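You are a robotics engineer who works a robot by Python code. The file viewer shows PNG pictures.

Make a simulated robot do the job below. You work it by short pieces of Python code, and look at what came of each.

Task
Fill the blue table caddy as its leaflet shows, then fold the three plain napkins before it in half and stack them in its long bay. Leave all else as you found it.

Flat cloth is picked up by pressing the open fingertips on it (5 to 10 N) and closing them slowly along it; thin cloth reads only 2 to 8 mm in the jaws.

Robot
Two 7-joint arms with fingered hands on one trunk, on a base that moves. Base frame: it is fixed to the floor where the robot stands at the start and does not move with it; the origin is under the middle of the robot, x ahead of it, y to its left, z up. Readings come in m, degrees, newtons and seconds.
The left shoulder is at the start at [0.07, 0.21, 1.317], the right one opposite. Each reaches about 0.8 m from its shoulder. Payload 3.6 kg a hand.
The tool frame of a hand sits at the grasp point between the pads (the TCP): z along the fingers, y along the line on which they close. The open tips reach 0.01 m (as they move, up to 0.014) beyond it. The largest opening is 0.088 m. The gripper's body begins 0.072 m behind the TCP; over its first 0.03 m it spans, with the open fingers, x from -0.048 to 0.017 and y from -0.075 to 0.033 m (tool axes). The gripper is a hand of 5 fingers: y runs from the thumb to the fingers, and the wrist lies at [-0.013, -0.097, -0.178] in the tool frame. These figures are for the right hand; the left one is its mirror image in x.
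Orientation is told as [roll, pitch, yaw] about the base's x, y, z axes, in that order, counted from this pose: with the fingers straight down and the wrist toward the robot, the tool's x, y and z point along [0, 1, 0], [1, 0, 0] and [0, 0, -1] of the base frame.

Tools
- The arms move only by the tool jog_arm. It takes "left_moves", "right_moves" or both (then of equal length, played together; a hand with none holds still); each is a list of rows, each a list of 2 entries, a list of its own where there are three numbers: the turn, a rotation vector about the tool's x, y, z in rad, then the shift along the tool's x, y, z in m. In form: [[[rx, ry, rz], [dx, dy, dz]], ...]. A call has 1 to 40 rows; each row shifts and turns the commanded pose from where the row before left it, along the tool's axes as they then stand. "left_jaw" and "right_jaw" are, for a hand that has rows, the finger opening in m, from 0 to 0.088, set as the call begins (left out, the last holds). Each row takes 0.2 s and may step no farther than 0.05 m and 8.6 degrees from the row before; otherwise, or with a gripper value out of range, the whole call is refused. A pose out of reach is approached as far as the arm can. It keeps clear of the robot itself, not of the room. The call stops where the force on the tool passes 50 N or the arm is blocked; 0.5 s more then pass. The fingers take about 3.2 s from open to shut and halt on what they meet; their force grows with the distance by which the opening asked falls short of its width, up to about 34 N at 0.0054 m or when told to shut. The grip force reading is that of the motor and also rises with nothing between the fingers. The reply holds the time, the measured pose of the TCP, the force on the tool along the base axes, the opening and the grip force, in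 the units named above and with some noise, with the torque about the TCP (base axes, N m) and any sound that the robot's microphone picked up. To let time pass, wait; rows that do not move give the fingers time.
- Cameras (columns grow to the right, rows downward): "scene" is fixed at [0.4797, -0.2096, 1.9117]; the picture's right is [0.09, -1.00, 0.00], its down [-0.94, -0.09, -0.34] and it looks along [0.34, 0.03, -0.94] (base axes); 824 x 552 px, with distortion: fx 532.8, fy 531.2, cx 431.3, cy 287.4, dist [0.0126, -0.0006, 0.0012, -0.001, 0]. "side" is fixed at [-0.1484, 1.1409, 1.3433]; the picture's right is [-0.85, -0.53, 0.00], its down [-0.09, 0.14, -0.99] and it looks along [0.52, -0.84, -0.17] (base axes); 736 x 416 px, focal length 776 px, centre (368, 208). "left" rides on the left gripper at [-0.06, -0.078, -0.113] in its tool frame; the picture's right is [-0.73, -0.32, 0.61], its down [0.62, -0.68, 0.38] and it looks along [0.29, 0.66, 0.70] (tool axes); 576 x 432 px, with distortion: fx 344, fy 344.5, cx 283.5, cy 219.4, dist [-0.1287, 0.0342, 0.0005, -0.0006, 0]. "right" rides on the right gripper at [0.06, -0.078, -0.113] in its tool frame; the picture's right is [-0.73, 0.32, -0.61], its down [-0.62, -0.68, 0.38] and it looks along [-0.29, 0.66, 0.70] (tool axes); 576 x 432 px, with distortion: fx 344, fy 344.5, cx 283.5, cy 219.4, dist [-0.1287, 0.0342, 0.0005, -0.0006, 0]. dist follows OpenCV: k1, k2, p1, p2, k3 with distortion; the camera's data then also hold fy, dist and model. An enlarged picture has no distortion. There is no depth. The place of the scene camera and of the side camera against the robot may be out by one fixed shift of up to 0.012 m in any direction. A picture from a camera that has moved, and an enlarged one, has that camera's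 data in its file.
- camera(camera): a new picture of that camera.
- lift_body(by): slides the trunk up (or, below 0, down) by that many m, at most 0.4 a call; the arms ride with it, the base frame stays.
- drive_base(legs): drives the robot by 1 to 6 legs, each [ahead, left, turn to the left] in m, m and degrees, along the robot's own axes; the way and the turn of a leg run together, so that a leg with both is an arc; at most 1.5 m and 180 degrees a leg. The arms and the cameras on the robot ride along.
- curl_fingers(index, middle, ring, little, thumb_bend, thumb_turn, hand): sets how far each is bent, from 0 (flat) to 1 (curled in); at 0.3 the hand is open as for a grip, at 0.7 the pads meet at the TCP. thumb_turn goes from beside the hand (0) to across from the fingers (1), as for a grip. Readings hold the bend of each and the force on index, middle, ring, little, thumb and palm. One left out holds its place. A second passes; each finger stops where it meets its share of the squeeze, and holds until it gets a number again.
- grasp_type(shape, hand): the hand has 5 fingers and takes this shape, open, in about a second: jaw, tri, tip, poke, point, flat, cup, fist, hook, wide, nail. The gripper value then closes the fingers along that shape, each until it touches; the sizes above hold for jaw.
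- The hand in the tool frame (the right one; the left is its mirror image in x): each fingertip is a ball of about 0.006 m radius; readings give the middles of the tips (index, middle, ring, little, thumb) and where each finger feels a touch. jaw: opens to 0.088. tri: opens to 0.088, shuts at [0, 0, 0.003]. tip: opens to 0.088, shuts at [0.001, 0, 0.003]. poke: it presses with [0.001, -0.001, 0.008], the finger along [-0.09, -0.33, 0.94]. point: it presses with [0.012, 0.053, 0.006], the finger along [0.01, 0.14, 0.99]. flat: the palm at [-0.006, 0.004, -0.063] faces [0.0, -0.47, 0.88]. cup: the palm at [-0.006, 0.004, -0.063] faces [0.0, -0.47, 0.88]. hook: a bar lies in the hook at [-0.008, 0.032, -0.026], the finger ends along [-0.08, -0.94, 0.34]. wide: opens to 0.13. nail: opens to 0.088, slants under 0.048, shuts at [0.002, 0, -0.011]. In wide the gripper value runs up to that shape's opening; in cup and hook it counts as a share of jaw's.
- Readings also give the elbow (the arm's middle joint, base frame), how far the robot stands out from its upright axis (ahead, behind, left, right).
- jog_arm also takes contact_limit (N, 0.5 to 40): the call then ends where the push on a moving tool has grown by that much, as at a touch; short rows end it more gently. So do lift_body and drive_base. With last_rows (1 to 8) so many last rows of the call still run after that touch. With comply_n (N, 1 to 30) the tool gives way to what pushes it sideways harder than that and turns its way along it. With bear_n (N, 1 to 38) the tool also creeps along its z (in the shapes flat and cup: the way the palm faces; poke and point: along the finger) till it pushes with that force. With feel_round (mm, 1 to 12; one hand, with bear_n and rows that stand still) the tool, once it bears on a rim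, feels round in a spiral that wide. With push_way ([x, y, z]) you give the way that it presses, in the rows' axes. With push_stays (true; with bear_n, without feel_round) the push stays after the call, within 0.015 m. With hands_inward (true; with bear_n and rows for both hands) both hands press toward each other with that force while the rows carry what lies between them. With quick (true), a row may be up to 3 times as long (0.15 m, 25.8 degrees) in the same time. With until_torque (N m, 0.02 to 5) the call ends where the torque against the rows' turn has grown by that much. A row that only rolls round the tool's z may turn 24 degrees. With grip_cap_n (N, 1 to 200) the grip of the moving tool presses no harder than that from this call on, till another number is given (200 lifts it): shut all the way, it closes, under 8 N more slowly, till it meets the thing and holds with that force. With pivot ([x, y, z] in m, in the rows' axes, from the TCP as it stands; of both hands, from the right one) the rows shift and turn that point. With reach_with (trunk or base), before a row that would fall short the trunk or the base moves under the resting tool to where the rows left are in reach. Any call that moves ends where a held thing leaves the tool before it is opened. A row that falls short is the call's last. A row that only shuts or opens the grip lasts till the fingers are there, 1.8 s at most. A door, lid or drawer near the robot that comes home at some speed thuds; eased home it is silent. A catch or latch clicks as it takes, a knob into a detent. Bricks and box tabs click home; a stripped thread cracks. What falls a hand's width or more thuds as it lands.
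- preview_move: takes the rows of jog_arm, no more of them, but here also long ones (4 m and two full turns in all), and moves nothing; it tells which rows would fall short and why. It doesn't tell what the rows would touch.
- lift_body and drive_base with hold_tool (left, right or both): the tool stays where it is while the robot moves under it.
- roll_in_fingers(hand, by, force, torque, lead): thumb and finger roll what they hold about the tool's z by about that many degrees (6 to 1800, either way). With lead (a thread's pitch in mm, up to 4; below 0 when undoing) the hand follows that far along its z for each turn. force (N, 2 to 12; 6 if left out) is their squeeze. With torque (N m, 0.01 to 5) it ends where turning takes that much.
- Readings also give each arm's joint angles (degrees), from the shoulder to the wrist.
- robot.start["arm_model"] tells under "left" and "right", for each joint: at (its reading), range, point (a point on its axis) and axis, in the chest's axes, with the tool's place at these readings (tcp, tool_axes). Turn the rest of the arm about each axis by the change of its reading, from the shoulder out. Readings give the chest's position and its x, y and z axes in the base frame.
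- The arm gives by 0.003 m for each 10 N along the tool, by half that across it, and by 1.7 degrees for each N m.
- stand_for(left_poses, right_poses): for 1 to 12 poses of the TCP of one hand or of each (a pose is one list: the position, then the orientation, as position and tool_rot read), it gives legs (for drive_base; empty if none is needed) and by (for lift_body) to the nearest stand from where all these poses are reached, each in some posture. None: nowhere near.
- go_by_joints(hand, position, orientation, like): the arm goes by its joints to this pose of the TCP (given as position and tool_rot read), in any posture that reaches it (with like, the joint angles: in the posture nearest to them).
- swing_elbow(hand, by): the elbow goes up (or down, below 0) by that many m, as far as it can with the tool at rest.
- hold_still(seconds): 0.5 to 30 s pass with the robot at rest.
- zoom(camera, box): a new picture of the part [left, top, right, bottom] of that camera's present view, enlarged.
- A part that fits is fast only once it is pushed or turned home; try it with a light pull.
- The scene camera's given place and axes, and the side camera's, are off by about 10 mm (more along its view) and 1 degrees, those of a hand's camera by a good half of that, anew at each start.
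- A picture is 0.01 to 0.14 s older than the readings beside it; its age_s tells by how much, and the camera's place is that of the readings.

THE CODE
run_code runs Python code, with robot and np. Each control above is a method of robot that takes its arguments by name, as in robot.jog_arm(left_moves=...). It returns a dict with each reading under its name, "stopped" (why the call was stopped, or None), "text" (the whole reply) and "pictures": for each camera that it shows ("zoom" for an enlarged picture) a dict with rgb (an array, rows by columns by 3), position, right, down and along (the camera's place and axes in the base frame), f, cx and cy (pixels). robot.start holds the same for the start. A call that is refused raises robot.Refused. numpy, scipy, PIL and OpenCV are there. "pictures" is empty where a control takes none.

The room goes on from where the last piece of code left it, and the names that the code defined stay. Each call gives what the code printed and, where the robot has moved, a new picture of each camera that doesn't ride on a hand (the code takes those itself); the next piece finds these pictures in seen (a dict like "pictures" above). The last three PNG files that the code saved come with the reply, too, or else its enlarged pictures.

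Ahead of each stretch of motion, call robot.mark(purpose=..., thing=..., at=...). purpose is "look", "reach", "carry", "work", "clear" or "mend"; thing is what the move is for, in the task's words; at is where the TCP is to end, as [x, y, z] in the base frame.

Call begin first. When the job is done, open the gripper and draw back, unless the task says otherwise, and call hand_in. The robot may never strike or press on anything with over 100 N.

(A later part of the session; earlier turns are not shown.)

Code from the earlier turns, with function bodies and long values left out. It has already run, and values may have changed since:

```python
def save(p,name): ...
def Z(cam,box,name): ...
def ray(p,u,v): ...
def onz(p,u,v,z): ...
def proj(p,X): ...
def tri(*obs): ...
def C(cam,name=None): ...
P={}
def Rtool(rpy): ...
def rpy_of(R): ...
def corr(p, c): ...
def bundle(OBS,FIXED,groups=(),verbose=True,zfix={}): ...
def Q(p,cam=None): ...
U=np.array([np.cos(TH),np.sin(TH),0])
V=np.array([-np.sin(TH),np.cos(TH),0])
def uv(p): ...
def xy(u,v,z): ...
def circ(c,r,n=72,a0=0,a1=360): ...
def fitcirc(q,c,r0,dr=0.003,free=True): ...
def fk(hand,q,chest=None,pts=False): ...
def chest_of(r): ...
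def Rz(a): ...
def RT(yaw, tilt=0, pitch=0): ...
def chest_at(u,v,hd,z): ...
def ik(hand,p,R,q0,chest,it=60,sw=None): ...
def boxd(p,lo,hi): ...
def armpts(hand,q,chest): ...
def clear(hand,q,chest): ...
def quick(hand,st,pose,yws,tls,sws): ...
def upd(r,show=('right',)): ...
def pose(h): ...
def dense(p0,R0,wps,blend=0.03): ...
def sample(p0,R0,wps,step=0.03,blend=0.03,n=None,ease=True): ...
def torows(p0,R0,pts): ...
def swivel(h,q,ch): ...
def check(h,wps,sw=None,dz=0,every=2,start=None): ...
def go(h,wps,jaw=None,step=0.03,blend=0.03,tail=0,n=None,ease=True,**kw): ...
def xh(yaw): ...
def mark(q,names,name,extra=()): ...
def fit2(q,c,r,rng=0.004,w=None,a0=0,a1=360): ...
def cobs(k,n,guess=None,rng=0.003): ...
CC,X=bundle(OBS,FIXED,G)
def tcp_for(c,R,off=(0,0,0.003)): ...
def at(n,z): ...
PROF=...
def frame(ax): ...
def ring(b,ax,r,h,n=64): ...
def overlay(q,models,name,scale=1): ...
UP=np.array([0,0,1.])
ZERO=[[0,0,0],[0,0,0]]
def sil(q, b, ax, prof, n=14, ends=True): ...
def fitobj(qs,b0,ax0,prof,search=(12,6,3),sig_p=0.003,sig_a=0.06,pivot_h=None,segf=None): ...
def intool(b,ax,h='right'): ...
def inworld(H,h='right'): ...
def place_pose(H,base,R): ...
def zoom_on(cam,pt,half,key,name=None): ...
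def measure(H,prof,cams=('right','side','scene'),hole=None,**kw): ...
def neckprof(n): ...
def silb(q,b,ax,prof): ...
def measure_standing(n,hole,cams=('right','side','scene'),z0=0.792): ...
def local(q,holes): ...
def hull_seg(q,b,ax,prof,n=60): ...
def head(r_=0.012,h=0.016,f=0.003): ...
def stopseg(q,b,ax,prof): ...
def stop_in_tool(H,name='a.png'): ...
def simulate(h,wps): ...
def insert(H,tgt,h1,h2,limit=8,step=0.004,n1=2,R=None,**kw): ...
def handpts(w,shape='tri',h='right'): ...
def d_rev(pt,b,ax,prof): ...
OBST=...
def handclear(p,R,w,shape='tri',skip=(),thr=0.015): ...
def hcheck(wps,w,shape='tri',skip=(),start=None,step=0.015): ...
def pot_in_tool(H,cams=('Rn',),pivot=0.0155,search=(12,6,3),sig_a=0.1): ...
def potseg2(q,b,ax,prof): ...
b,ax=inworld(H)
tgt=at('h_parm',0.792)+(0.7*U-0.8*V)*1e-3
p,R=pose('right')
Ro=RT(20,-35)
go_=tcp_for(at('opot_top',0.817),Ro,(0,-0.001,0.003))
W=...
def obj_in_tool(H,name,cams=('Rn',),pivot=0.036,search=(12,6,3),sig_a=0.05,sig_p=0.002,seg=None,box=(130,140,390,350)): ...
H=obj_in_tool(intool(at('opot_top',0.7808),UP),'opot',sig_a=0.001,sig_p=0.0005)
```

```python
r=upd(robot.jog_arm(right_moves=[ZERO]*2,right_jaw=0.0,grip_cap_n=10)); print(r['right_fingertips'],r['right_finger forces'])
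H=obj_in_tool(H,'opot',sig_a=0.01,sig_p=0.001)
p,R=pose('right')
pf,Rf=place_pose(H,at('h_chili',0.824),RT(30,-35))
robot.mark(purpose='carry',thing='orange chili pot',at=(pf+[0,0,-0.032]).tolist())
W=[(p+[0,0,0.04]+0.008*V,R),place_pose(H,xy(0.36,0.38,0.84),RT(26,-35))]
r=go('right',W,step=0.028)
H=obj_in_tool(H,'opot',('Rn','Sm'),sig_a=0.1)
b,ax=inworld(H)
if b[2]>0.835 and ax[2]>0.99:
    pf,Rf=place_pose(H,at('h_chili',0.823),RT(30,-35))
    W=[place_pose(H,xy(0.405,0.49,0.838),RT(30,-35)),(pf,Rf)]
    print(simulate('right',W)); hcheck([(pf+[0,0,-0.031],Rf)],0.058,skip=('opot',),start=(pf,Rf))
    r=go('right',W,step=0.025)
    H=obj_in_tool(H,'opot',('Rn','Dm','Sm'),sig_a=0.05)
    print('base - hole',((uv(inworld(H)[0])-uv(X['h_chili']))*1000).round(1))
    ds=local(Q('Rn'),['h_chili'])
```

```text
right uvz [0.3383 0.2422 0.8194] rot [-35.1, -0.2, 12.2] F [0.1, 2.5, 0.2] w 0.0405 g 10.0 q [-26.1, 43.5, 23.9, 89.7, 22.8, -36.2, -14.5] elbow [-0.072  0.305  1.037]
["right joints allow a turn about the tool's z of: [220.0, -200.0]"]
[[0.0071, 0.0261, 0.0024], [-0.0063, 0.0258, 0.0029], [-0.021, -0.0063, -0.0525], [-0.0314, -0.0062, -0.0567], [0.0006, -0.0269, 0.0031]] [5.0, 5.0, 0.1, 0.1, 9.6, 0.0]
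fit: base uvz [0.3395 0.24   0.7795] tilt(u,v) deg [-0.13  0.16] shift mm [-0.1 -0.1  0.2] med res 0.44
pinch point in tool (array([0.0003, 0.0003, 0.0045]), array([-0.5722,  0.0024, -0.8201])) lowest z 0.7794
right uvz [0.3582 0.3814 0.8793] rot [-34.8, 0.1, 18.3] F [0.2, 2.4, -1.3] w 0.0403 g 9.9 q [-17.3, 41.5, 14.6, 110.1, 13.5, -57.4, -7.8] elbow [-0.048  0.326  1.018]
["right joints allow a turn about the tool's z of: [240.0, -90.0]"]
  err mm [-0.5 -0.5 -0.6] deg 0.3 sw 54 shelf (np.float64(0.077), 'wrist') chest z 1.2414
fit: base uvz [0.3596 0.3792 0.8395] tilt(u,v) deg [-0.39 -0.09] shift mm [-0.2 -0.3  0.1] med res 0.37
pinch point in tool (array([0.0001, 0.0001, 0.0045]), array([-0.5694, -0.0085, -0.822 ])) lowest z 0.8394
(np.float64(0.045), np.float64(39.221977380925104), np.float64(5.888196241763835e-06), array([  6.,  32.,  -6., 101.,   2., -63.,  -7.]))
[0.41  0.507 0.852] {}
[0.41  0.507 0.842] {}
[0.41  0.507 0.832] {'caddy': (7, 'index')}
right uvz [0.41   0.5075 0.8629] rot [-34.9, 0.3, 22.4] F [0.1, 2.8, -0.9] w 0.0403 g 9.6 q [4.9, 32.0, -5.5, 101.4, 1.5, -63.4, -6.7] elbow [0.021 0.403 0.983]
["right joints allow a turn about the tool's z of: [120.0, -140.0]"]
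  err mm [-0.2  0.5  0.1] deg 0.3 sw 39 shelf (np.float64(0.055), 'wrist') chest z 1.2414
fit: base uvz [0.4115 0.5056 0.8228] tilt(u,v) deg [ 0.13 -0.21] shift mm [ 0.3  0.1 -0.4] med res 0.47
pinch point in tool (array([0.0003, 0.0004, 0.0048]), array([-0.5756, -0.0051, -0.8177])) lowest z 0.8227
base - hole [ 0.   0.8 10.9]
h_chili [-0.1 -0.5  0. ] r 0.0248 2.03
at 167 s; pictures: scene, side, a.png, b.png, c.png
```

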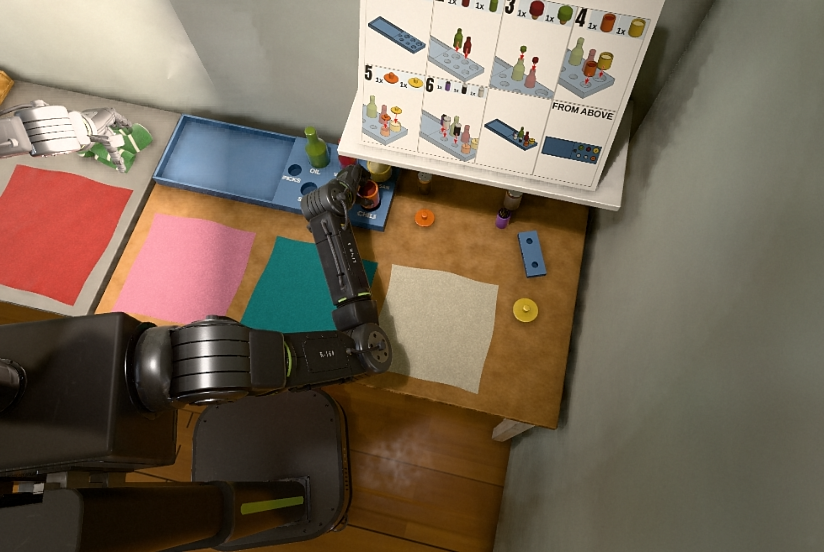

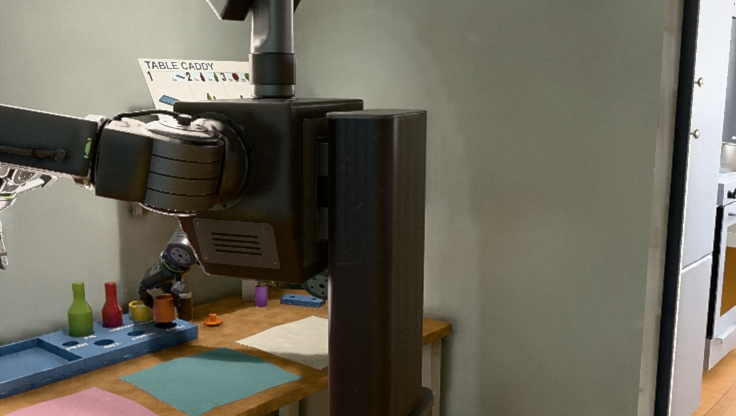

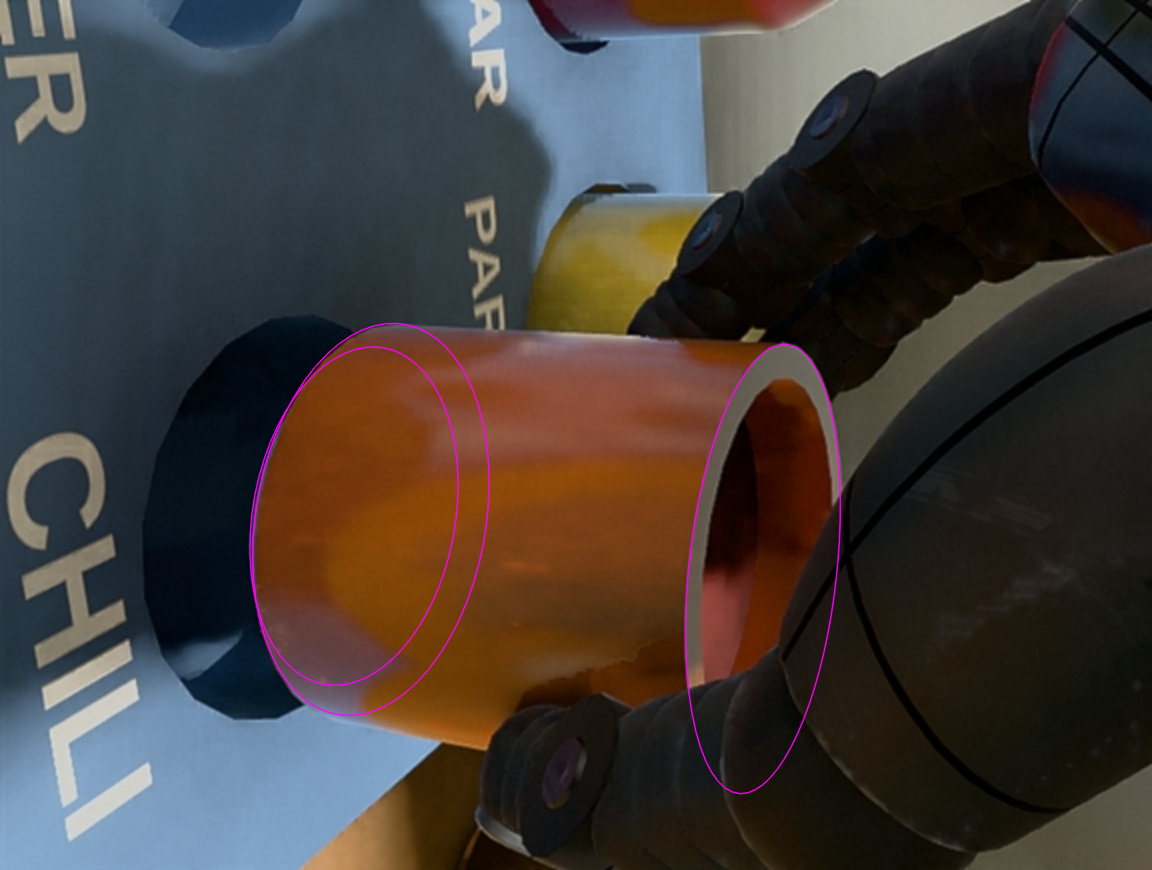

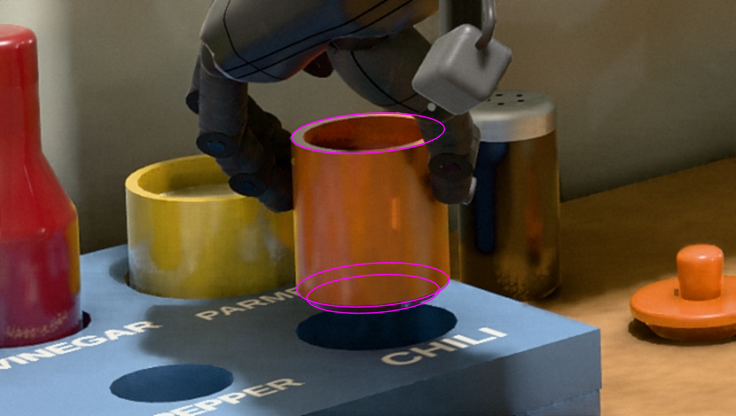

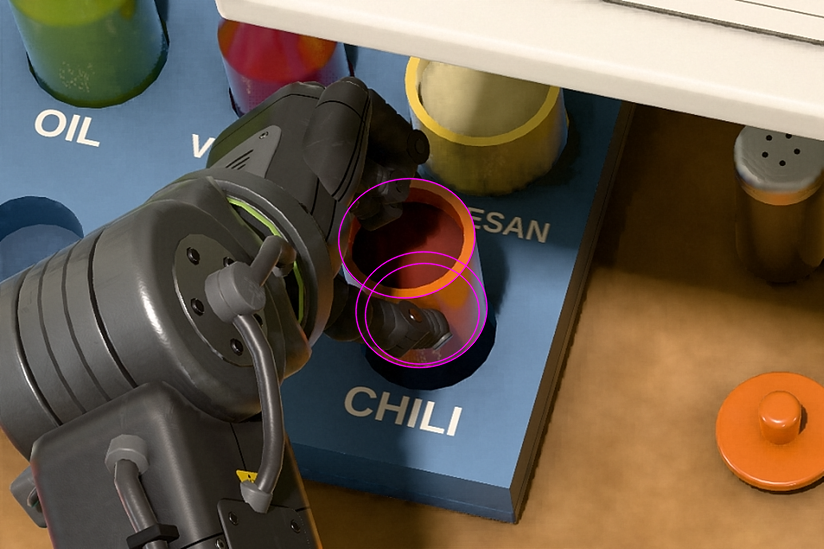

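```python
tgt=at('h_chili',0.792)+ds[0]*0.8
r=insert(H,tgt,0.025,-0.004,limit=5,step=0.005,n1=1)
if abs(inworld(H)[0][2]-0.792)<0.003:
    robot.mark(purpose='clear',thing='orange chili pot',at=(pose('right')[0]+[0,0,0.035]).tolist())
    r=upd(robot.jog_arm(right_moves=[ZERO],right_jaw=0.058))
    OBST['opot']=(at('h_chili',0.792),UP,PROF['opot'])
    zoom_on('side',tgt+[0,0,0.04],30,'Dm','b.png')
    p,R=pose('right')
    for yy in (30,45):
        Rl=RT(yy,-35); gl=tcp_for(at('yknob',0.8005),Rl)
        W=[(p+0.015*xh(30)+[0,0,0.036],R),(xy(0.33,0.38,0.872),RT(32,-35)),(gl+0.015*xh(yy)+[0,0,0.04],Rl)]
        check('right',W+[(gl,Rl)],every=3)
    hcheck(W[:2],0.058,step=0.02)
```

```text
right uvz [0.41   0.5067 0.8307] rot [-35.3, 0.3, 22.4] F [0.3, 2.9, 3.5] w 0.0405 g 10.0 q [4.2, 30.3, -6.6, 96.3, -1.5, -57.8, -5.4] elbow [0.015 0.41  0.978]
["right joints allow a turn about the tool's z of: [150.0, -140.0]"]
held base - target mm [ 0.2  0.1 -1.4]
right uvz [0.4101 0.5062 0.8307] rot [-35.3, 0.5, 22.4] F [0.1, 3.0, -0.1] w 0.0595 g 0.1 q [4.1, 30.4, -6.5, 96.4, -1.3, -58.0, -5.5] elbow [0.016 0.409 0.978]
["right joints allow a turn about the tool's z of: [150.0, -140.0]"]
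0 [0.408 0.509 0.839] e0.000 [  5.  30.  -7.  97.  -1. -59.  -6.] sw38 {'shelf': (0.077, 'wrist'), 'wall': (0.184, 'flange')}
3 [0.381 0.477 0.868] e0.000 [ -4.  36.  -1. 108.   5. -62.  -7.] sw44 {'shelf': (0.067, 'wrist'), 'wall': (0.213, 'flange')}
6 [0.34  0.4   0.871] e0.000 [-22.  43.  13. 113.  14. -53.  -8.] sw59 {'shelf': (0.098, 'wrist'), 'wall': (0.253, 'flange')}
9 [0.307 0.32  0.865] e0.000 [-39.  46.  27. 110.  24. -41. -12.] sw72 {'shelf': (0.13, 'flange'), 'wall': (0.228, 'elbow')}
12 [0.277 0.24  0.856] e0.000 [-54.  49.  36. 102.  37. -26. -19.] sw87 {'shelf': (0.157, 'flange'), 'wall': (0.206, 'elbow')}
15 [0.246 0.159 0.847] e0.000 [-66.  54.  39.  89.  71. -11. -46.] sw103 {'shelf': (0.185, 'flange'), 'wall': (0.151, 'wrist')}
18 [0.237 0.108 0.811] e0.000 [-49.  48.  37.  71. 106. -20. -95.] sw90 {'shelf': (0.217, 'flange'), 'wall': (0.1, 'wrist')}
19 [0.238 0.105 0.803] e0.000 [-46.  47.  36.  69. 107. -22. -98.] sw88 {'shelf': (0.221, 'wrist'), 'wall': (0.097, 'wrist')}
every row is in reach
right fingertips at the last pose, as now bent (base frame): [[0.876, -0.367, 0.792], [0.88, -0.378, 0.8], [0.836, -0.377, 0.849], [0.837, -0.382, 0.86], [0.812, -0.399, 0.796]]
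0 [0.408 0.509 0.839] e0.000 [  5.  30.  -7.  97.  -1. -59.  -6.] sw38 {'shelf': (0.077, 'wrist'), 'wall': (0.184, 'flange')}
3 [0.38  0.476 0.868] e0.000 [ -4.  36.  -1. 108.   5. -62.  -7.] sw45 {'shelf': (0.068, 'wrist'), 'wall': (0.213, 'flange')}
6 [0.34  0.399 0.871] e0.000 [-22.  43.  13. 113.  15. -53.  -8.] sw59 {'shelf': (0.099, 'wrist'), 'wall': (0.254, 'flange')}
9 [0.306 0.319 0.865] e0.000 [-42.  48.  28. 110.  28. -37. -15.] sw77 {'shelf': (0.131, 'flange'), 'wall': (0.22, 'elbow')}
12 [0.275 0.238 0.856] e0.000 [-65.  57.  37.  99.  50. -14. -26.] sw102 {'shelf': (0.16, 'flange'), 'wall': (0.186, 'elbow')}
15 [0.243 0.157 0.848] e0.000 [-62.  51.  41.  83. -61.  22.  75.] sw98 {'shelf': (0.19, 'flange'), 'wall': (0.119, 'wrist')}
18 [0.236 0.107 0.811] e0.000 [-44.  49.  39.  61. -57.  38.  55.] sw86 {'shelf': (0.22, 'flange'), 'wall': (0.065, 'wrist')}
19 [0.238 0.105 0.803] e0.000 [-41.  49.  38.  58. -57.  39.  53.] sw84 {'shelf': (0.224, 'wrist'), 'wall': (0.062, 'wrist')}
every row is in reach
right fingertips at the last pose, as now bent (base frame): [[0.87, -0.36, 0.792], [0.877, -0.369, 0.8], [0.834, -0.38, 0.849], [0.836, -0.384, 0.86], [0.817, -0.408, 0.796]]
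[0.406 0.513 0.849] {'opot': (7, 'middle')}
[0.402 0.515 0.864] {'opot': (12, 'index')}
[0.393 0.502 0.867] {'opot': (10, 'index')}
[0.384 0.484 0.868] {'opot': (11, 'index')}
[0.375 0.467 0.869] {'opot': (11, 'index')}
[0.366 0.45  0.869] {}
[0.357 0.432 0.87 ] {}
[0.348 0.415 0.871] {}
[0.339 0.397 0.871] {}
[0.33  0.38  0.872] {}
at 172 s; pictures: scene, side, b.png
```

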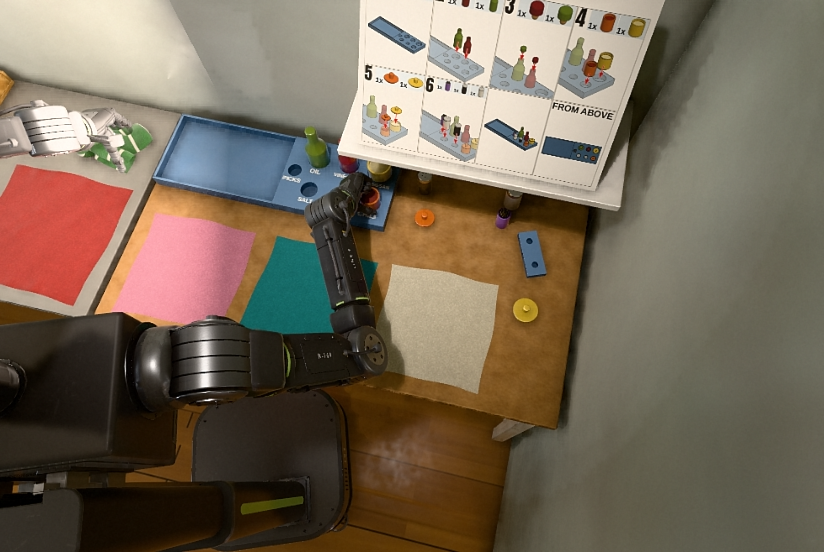

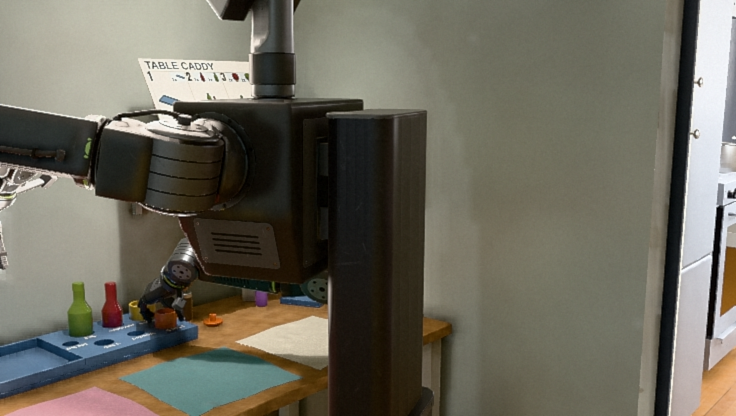

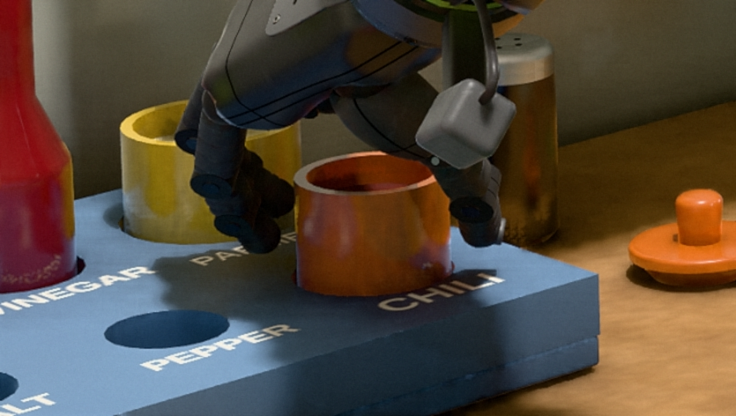

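```python
Rl=RT(0,-35); gl=tcp_for(at('yknob',0.8005),Rl)
W=[(p+0.015*xh(30)+[0,0,0.04],R),(xy(0.33,0.38,0.885),RT(22,-35)),(gl+0.015*xh(0)+[0,0,0.035+0.06],Rl)]
check('right',W,every=4)
robot.mark(purpose='reach',thing='yellow lid',at=gl.tolist())
r=go('right',W,step=0.033,blend=0.025)
r=upd(robot.lift_body(by=-0.06))
r=upd(robot.grasp_type(shape='tip',hand='right'))
PROF['ylid']=[(0.0205,0),(0.0235,0.007),(0.0277,0.0071),(0.0277,0.011),(0.0265,0.012),(0.0074,0.0121),(0.0074,0.024),(0.005,0.0265)]
q=zoom_on('right',at('yknob',0.795),65,'Rx'); overlay(q,[(at('yknob',0.780),UP,PROF['ylid'])],'a.png',2)
overlay(Q('D10'),[(at('yknob',0.780),UP,PROF['ylid'])],'b.png')
```

```text
0 [0.409 0.509 0.839] e0.000 [  5.  30.  -7.  97.  -1. -59.  -6.] sw38 {'shelf': (0.077, 'wrist'), 'wall': (0.184, 'flange')}
4 [0.368 0.452 0.878] e0.000 [ -7.  36.   3. 111.   4. -65.  -4.] sw45 {'shelf': (0.069, 'wrist'), 'wall': (0.224, 'flange')}
8 [0.318 0.345 0.887] e0.000 [-27.  40.  23. 115.  11. -60.  -3.] sw57 {'shelf': (0.103, 'flange'), 'wall': (0.261, 'elbow')}
12 [0.278 0.233 0.892] e0.000 [-38.  39.  39. 110.  19. -53.  -5.] sw64 {'shelf': (0.121, 'flange'), 'wall': (0.244, 'elbow')}
16 [0.242 0.129 0.898] e0.000 [-44.  40.  50.  99.  27. -47. -10.] sw68 {'shelf': (0.141, 'flange'), 'wall': (0.161, 'flange')}
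17 [0.239 0.121 0.898] e0.000 [-45.  40.  51.  98.  28. -47. -10.] sw68 {'shelf': (0.142, 'flange'), 'wall': (0.153, 'flange')}
every row is in reach
right fingertips at the last pose, as now bent (base frame): [[0.883, -0.37, 0.887], [0.881, -0.382, 0.895], [0.844, -0.36, 0.944], [0.842, -0.364, 0.955], [0.812, -0.367, 0.891]]
right uvz [0.2388 0.1203 0.893 ] rot [-34.9, -0.4, -7.6] F [0.0, 2.7, -0.4] w 0.0597 g 0.0 q [-44.2, 39.1, 50.5, 97.8, 27.6, -46.2, -10.7] elbow [-0.144  0.289  1.068]
["right joints allow a turn about the tool's z of: [230.0, -130.0]"]
  err mm [-0.1 -0.3 -5. ] deg 0.4 sw 67 shelf (np.float64(0.148), 'flange') chest z 1.2414
right uvz [0.2383 0.1206 0.8343] rot [-35.0, -0.4, -7.6] F [0.2, 1.8, -0.4] w 0.0597 g 0.0 q [-44.8, 39.4, 50.6, 98.2, 27.6, -46.2, -10.1] elbow [-0.144  0.286  1.01 ]
right uvz [0.2381 0.1205 0.8336] rot [-35.0, -0.4, -7.6] F [0.4, 1.9, 0.0] w 0.076 g 0.1 q [-44.7, 39.3, 50.5, 98.0, 27.5, -46.1, -10.1] elbow [-0.145  0.287  1.01 ]
at 178 s; pictures: scene, side, a.png, b.png
```

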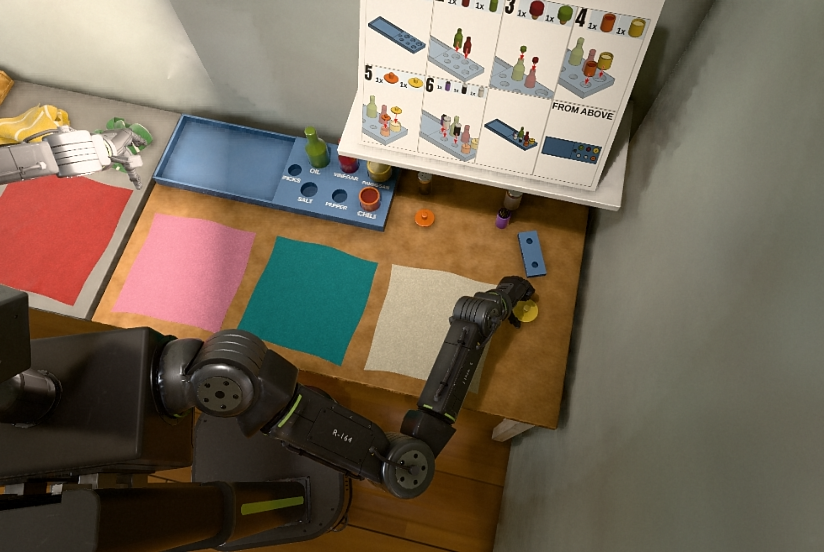

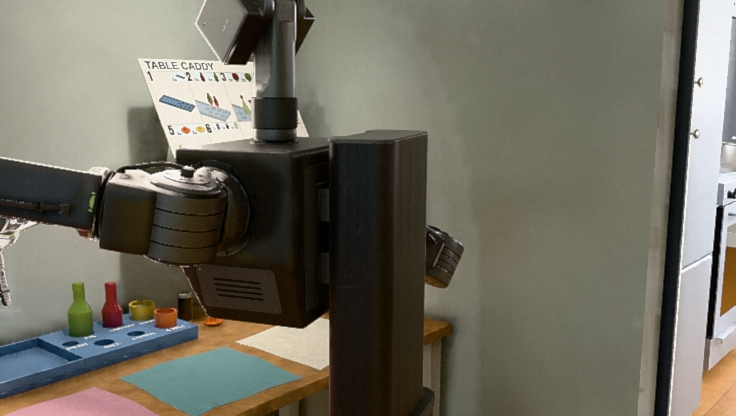

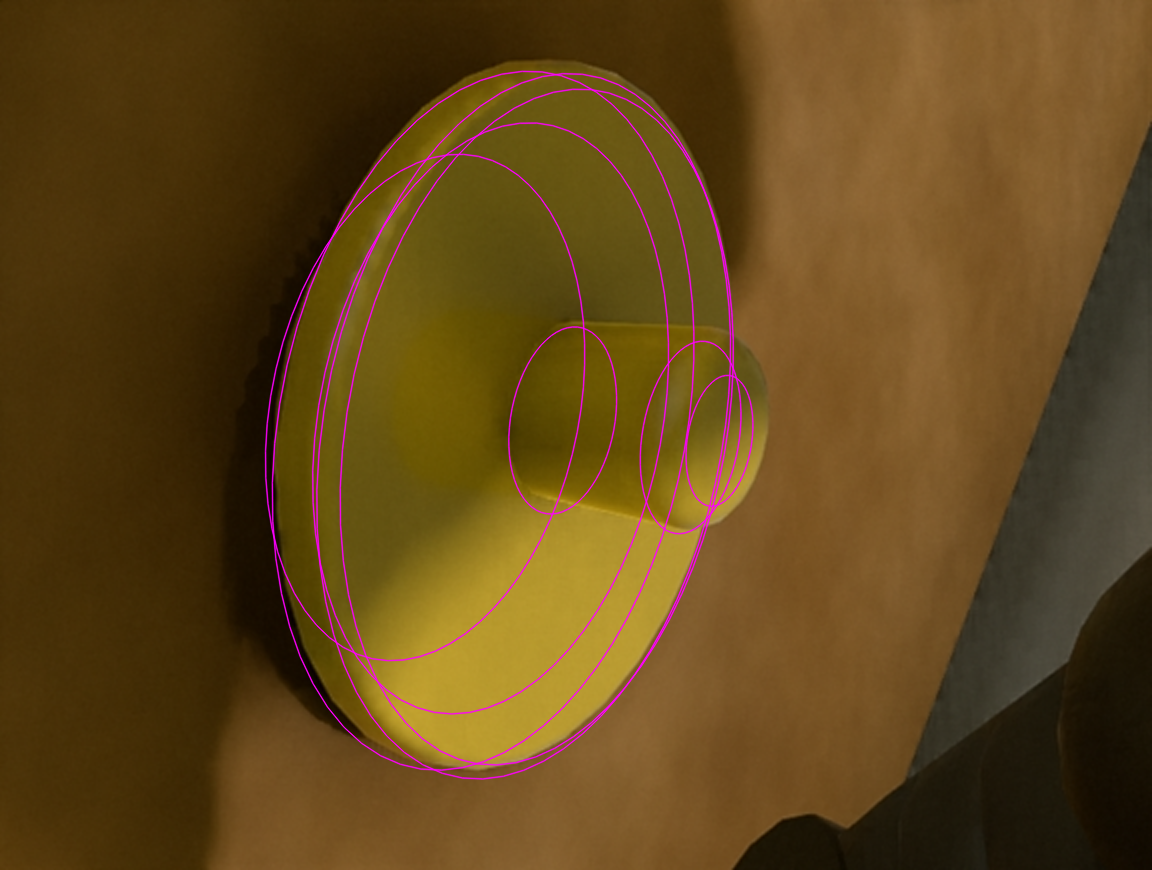

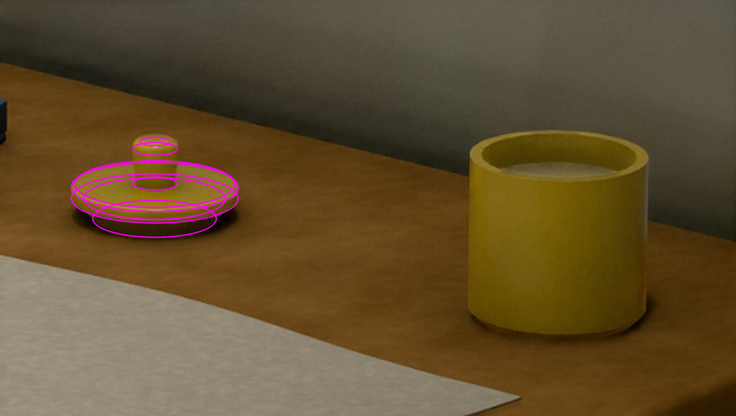

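```python
print(OBST); print(PROF); print({k:np.round(uv(v),4) for k,v in X.items()})
```

```text
{'red': (array([1.1652, 0.0509, 0.7921]), array([0., 0., 1.]), [(0.0203, 0), (0.0217, 0.002), (0.0217, 0.056), (0.0119, 0.078), (0.0119, 0.1), (0.0124, 0.1001), (0.0124, 0.116)]), 'green': (array([1.1764, 0.1253, 0.7917]), array([0., 0., 1.]), [(0.0232, 0), (0.0246, 0.002), (0.0246, 0.0705), (0.0119, 0.0925), (0.0119, 0.1153), (0.0124, 0.1154), (0.0124, 0.1313)]), 'pep': (array([ 1.1344, -0.1342,  0.78  ]), array([0., 0., 1.]), [(0.017, 0), (0.017, 0.068)]), 'salt': (array([ 1.1155, -0.3444,  0.78  ]), array([0., 0., 1.]), [(0.019, 0), (0.019, 0.068)]), 'picks': (array([ 1.0592, -0.3244,  0.78  ]), array([0., 0., 1.]), [(0.015, 0), (0.015, 0.066)]), 'opot': (array([ 1.0702, -0.012 ,  0.792 ]), array([0., 0., 1.]), [(0.0203, 0), (0.0233, 0.003), (0.0233, 0.0526)]), 'olid': (array([ 1.0527, -0.1413,  0.78  ]), array([0., 0., 1.]), [(0.0233, 0), (0.0233, 0.012), (0.0075, 0.0121), (0.0075, 0.027)]), 'ylid': (array([ 0.8455, -0.3863,  0.78  ]), array([0., 0., 1.]), [(0.0277, 0), (0.0277, 0.012), (0.0075, 0.0121), (0.0075, 0.027)]), 'ypot': (array([ 1.1552, -0.0235,  0.792 ]), array([0., 0., 1.]), [(0.0247, 0), (0.0277, 0.003), (0.0277, 0.0526)])}
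{'green': [(0.0232, 0), (0.0246, 0.002), (0.0246, 0.0705), (0.0119, 0.0925), (0.0119, 0.1153)], 'red': [(0.0203, 0), (0.0217, 0.002), (0.0217, 0.056), (0.0119, 0.078), (0.0119, 0.1)], 'opot': [(0.0203, 0), (0.0233, 0.003), (0.0233, 0.0526)], 'ypot': [(0.0247, 0), (0.0277, 0.003), (0.0277, 0.0526)], 'pep': [(0.0155, 0), (0.0168, 0.002), (0.0168, 0.065)], 'salt': [(0.0175, 0), (0.0188, 0.002), (0.0188, 0.065)], 'picks': [(0.0135, 0), (0.0148, 0.002), (0.0148, 0.052)], 'stop': [(0.0124, 0), (0.0124, 0.013000000000000001), (0.0115, 0.0151), (0.009399999999999999, 0.016)], 'stopfull': [(0.004, -0.012), (0.006, -0.009), (0.0065, -0.004)], 'redS': [(0.0203, 0), (0.0217, 0.002), (0.0217, 0.056), (0.0119, 0.078), (0.0119, 0.1), (0.0124, 0.1001), (0.0124, 0.116)], 'greenS': [(0.0232, 0), (0.0246, 0.002), (0.0246, 0.0705), (0.0119, 0.0925), (0.0119, 0.1153), (0.0124, 0.1154), (0.0124, 0.1313)], 'ylid': [(0.0205, 0), (0.0235, 0.007), (0.0277, 0.0071), (0.0277, 0.011), (0.0265, 0.012), (0.0074, 0.0121), (0.0074, 0.024), (0.005, 0.0265)]}
{'W_FL': array([0.2824, 0.4213, 0.7814]), 'W_FR': array([0.2869, 0.1718, 0.7813]), 'W_NR': array([0.0356, 0.17  , 0.7814]), 'W_NL': array([0.0307, 0.4193, 0.7811]), 'T_FR': array([0.2778, 0.4537, 0.7809]), 'T_FL': array([0.2914, 0.7025, 0.781 ]), 'T_NR': array([0.0273, 0.4691, 0.7808]), 'T_NL': array([0.0395, 0.7182, 0.7811]), 'K_FR': array([0.2861, 0.7527, 0.781 ]), 'cad_NR': array([0.3569, 0.4595, 0.8116]), 'cad_FR': array([0.5453, 0.4609, 0.8119]), 'h_oil': array([0.4974, 0.6551, 0.8119]), 'h_vin': array([0.4973, 0.5801, 0.812 ]), 'h_parm': array([0.4972, 0.5049, 0.812 ]), 'h_chili': array([0.4114, 0.5049, 0.8119]), 'h_pep': array([0.4115, 0.5801, 0.812 ]), 'h_salt': array([0.4115, 0.6552, 0.812 ]), 'h_picks': array([0.4545, 0.7042, 0.8119]), 'red_top':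 array([0.3247, 0.346 , 0.8802]), 'green_top': array([0.4492, 0.2641, 0.8951]), 'opot_top': array([0.3384, 0.24  , 0.8334]), 'ypot_top': array([0.0757, 0.0985, 0.8337]), 'yknob': array([0.239 , 0.1039, 0.8069]), 'oknob': array([0.4114, 0.3744, 0.8065]), 'rstop': array([0.4049, 0.1235, 0.8117]), 'gstop': array([0.3495, 0.1017, 0.8113]), 'pep_top': array([0.4914, 0.3924, 0.8478]), 'salt_top': array([0.5009, 0.1816, 0.8482]), 'picks_top': array([0.4424, 0.1938, 0.833 ]), 'shelf_NL': array([0.3437, 0.5127, 1.1196]), 'leaf_NL': array([0.3625, 0.4827, 1.1246]), 'leaf_NR': array([0.361 , 0.0618, 1.1256])}
at 178 s; pictures: none, as the robot has not moved
```

```python
P['Rf']=C('right','a.png'); P['Sf']=C('scene','b.png'); P['Df']=C('side','c.png')
print(Rl, uv(gl))
```

```text
[[ 0.1098  0.991  -0.0769]
 [ 0.8118 -0.134  -0.5684]
 [-0.5736  0.     -0.8192]] [0.239  0.1056 0.803 ]
at 180 s; pictures: a.png, b.png, c.png
```

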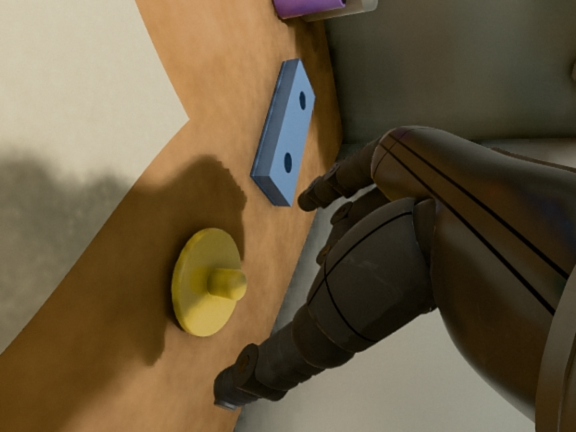

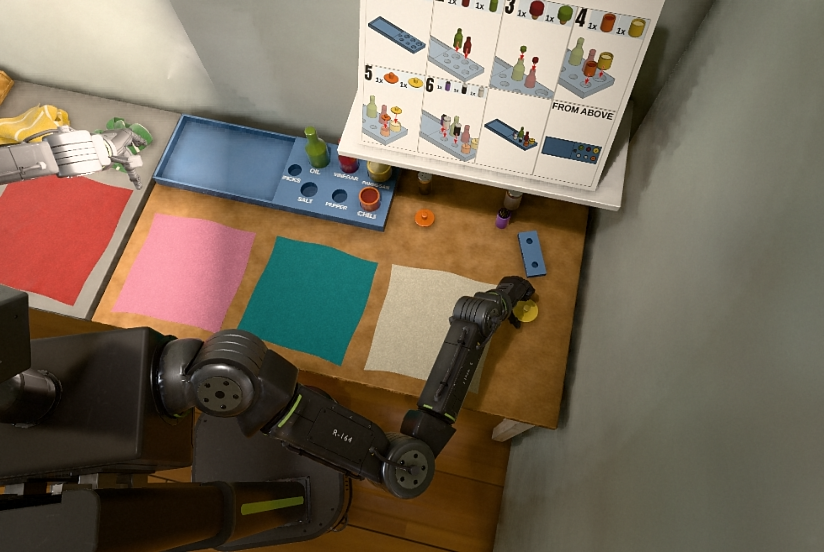

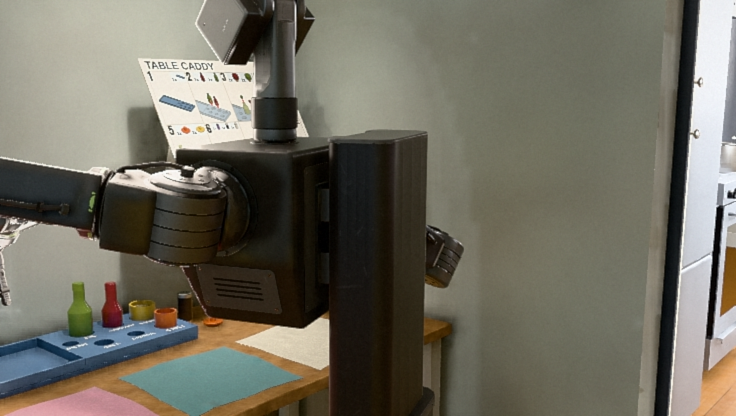

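```python
b0=at('yknob',0.7807)
zoom_on('right',at('yknob',0.795),75,'Rl1'); zoom_on('scene',at('yknob',0.795),42,'Sl1')
def lidseg(q,b,ax,prof):
    r=prof[2][0]
    cam=np.array(q['position']); e1,e2,e3=frame(ax); d=cam-b; dp=d-(d@e3)*e3; a=dp/np.linalg.norm(dp); c=np.cross(e3,a)
    return hull_seg(q,b,ax,prof[2:5],60)+sil(q,b,ax,prof[5:7],ends=False) if abs(d@e3)/np.linalg.norm(d)<0.85 else hull_seg(q,b,ax,prof[2:5],60)
b,ax=fitobj([Q('Rl1'),Q('Sl1')],b0,UP,PROF['ylid'],search=(10,6,3),sig_p=0.002,sig_a=0.01,pivot_h=0.01,segf=lidseg)
overlay(Q('Rl1'),[(b,ax,PROF['ylid'])],'a.png',2); overlay(Q('Sl1'),[(b,ax,PROF['ylid'])],'b.png',1)
```

```text
fit: base uvz [0.24   0.1036 0.7794] tilt(u,v) deg [-0.21  0.07] shift mm [ 0.9 -0.4 -1.3] med res 0.54
at 182 s; pictures: a.png, b.png
```

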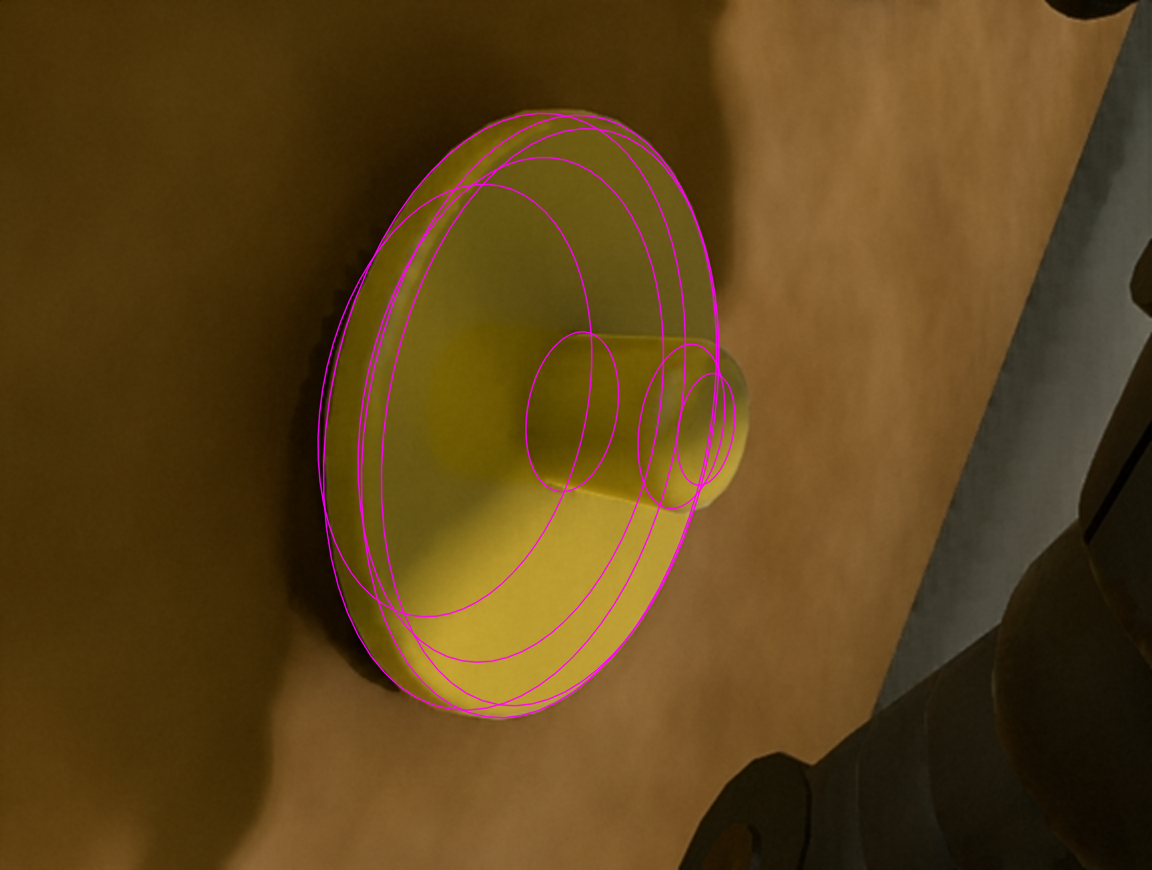

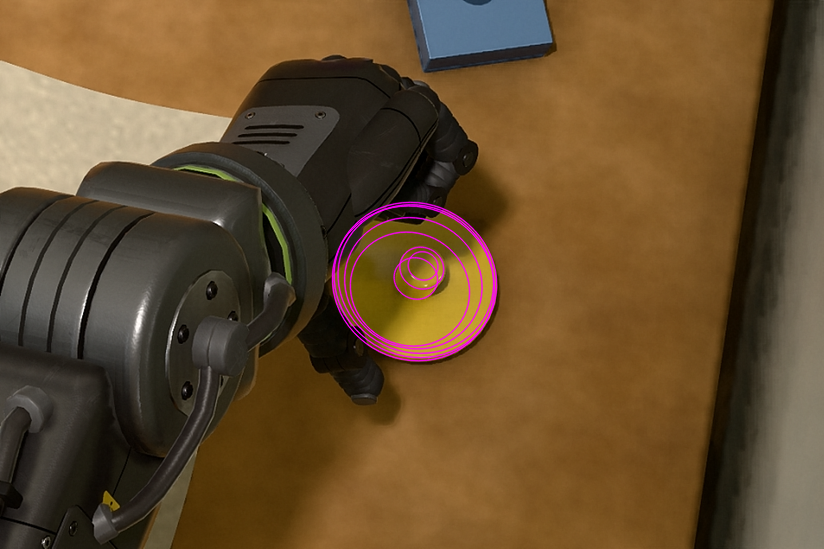

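```python
X['yknob']=xy(0.2398,0.1035,0.8075)
PROF['ylid']=[(0.0205,0),(0.0235,0.006),(0.0277,0.0061),(0.0277,0.010),(0.0265,0.011),(0.0074,0.0111),(0.0074,0.025),(0.0055,0.027)]
gl=tcp_for(at('yknob',0.8005),Rl)
# plan the carry first
Rp=RT(66,-35)
wps=[(gl+[0,0,0.03],Rl),(tcp_for(xy(0.29,0.25,0.885),RT(15,-35)),RT(15,-35)),(tcp_for(xy(0.38,0.42,0.895),RT(45,-35)),RT(45,-35)),(tcp_for(at('h_parm',0.88),Rp),Rp)]
check('right',wps,start=(gl,Rl))
hcheck(wps,0.015,'tip',skip=('ylid',),start=(gl,Rl),step=0.03)
pe=tcp_for(at('h_parm',0.8446+0.0145),Rp); print(handclear(pe,Rp,0.015,'tip'),handclear(pe,Rp,0.035,'tip'))
```

```text
0 [0.24  0.105 0.812] e0.000 [-43.  41.  48.  91.  28. -42. -11.] sw69 {'shelf': (0.187, 'wrist'), 'wall': (0.138, 'flange')}
2 [0.249 0.131 0.843] e0.000 [-45.  41.  50.  99.  29. -47. -11.] sw69 {'shelf': (0.167, 'wrist'), 'wall': (0.161, 'flange')}
4 [0.266 0.184 0.862] e0.000 [-45.  42.  48. 108.  28. -52.  -9.] sw68 {'shelf': (0.148, 'wrist'), 'wall': (0.208, 'flange')}
6 [0.284 0.236 0.882] e0.000 [-43.  44.  46. 115.  28. -56.  -8.] sw67 {'shelf': (0.126, 'flange'), 'wall': (0.221, 'elbow')}
8 [0.309 0.289 0.89 ] e0.000 [-41.  49.  40. 118.  29. -57.  -8.] sw68 {'shelf': (0.107, 'flange'), 'wall': (0.216, 'elbow')}
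10 [0.336 0.341 0.893] e0.000 [-36.  54.  33. 118.  31. -55.  -8.] sw70 {'shelf': (0.09, 'flange'), 'wall': (0.21, 'elbow')}
12 [0.364 0.393 0.896] e0.000 [-29.  62.  22. 116.  34. -52.  -9.] sw74 {'shelf': (0.068, 'wrist'), 'wall': (0.207, 'elbow')}
14 [0.401 0.437 0.895] e0.000 [-12.  69.   3. 110.  39. -45. -11.] sw79 {'shelf': (0.038, 'wrist'), 'wall': (0.196, 'flange')}
16 [0.448 0.471 0.889] e0.000 [ 12.  66. -17.  98.  49. -43. -27.] sw75 {'shelf': (0.013, 'wrist'), 'wall': (0.148, 'flange')}
18 [0.489 0.5   0.883] e0.000 [ 26.  58. -25.  86.  59. -43. -46.] sw67 {'shelf': (0.015, 'wrist'), 'wall': (0.105, 'flange')}
19 [0.496 0.506 0.882] e0.000 [ 28.  57. -26.  84.  61. -43. -49.] sw66 {'shelf': (0.016, 'wrist'), 'wall': (0.097, 'flange')}
[0.241 0.108 0.83 ] {}
[0.249 0.131 0.843] {}
[0.258 0.157 0.852] {}
[0.266 0.184 0.862] {}
[0.275 0.21  0.872] {}
[0.284 0.236 0.882] {}
[0.295 0.263 0.888] {}
[0.309 0.289 0.89 ] {}
[0.323 0.315 0.891] {}
[0.336 0.341 0.893] {}
[0.35  0.367 0.894] {}
[0.364 0.393 0.896] {}
[0.378 0.418 0.897] {}
[0.401 0.437 0.895] {}
[0.424 0.454 0.892] {}
[0.448 0.471 0.889] {}
[0.472 0.488 0.886] {}
[0.496 0.506 0.882] {}
{'ypot': (8, 'index')} {'red': (15, 'index'), 'ypot': (8, 'index')}
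at 182 s; pictures: none, as the robot has not moved
```

```python
robot.mark(purpose='reach',thing='yellow lid',at=gl.tolist())
r=go('right',[(gl,Rl)],jaw=0.028,step=0.008,tail=1)
r=upd(robot.jog_arm(right_moves=[ZERO],right_jaw=0.0,grip_cap_n=8))
print(r['right_fingertips'],r['right_finger forces'])
```

```text
right uvz [0.2399 0.105  0.8024] rot [-35.0, 0.2, -7.6] F [0.4, 2.3, -0.1] w 0.0297 g 0.0 q [-42.1, 40.3, 46.7, 90.2, 27.5, -40.6, -11.7] elbow [-0.133  0.288  1.005]
["right joints allow a turn about the tool's z of: [220.0, -90.0]"]
  err mm [ 0.1 -0.2 -0.6] deg 0.2 sw 69 shelf (np.float64(0.194), 'wrist') chest z 1.1814
right uvz [0.2399 0.1049 0.8024] rot [-35.0, 0.2, -7.6] F [0.4, 2.3, -0.1] w 0.015 g 8.1 q [-42.1, 40.3, 46.7, 90.2, 27.5, -40.6, -11.7] elbow [-0.133  0.288  1.005]
["right joints allow a turn about the tool's z of: [220.0, -90.0]"]
[[0.001, 0.011, 0.003], [-0.0073, -0.0022, -0.0444], [-0.0212, -0.0064, -0.0511], [-0.0299, -0.0071, -0.0563], [-0.0004, -0.0126, 0.0023]] [6.2, 0.0, 0.1, 0.0, 6.2, 0.0]
at 186 s; pictures: scene, side
```

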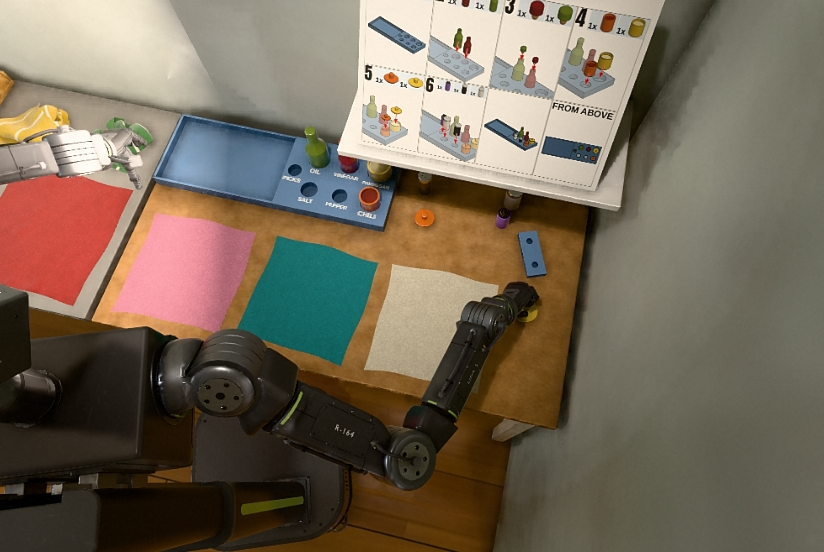

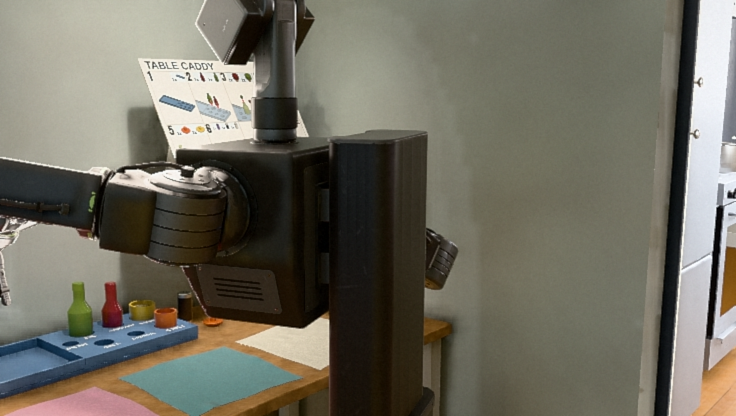

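```python
def lid_in_tool(H,name,extra=(),search=(10,6,3),sig_a=0.06):
    b0,ax0=inworld(H); zoom_on('right',b0+0.012*ax0,80,'Rn')
    keys=['Rn']
    for e in extra:
        if e=='D': zoom_on('side',b0+0.012*ax0,26,'Dm'); keys.append('Dm')
        if e=='S': zoom_on('scene',b0+0.012*ax0,42,'Sm'); keys.append('Sm')
    b,ax=fitobj([Q(k) for k in keys],b0,ax0,PROF[name],search=search,sig_p=0.0015,sig_a=sig_a,pivot_h=0.02,segf=lambda q,b,ax,prof:hull_seg(q,b,ax,prof[2:5],60))
    for k,nm in zip(keys,'abc'): overlay(Q(k),[(b,ax,PROF[name])],nm+'.png',2 if k=='Rn' else 1)
    print('pinch in tool',intool(b+0.02*ax,ax))
    return intool(b,ax)
Hl0=intool(at('yknob',0.7803),UP)
Hl=lid_in_tool(Hl0,'ylid')
```

```text
fit: base uvz [0.24   0.1043 0.7807] tilt(u,v) deg [-0.74  2.2 ] shift mm [0.1 1.5 0.4] med res 0.97
pinch in tool (array([ 0.0011, -0.0002,  0.0013]), array([-0.5415, -0.0163, -0.8405]))
at 186 s; pictures: a.png
```

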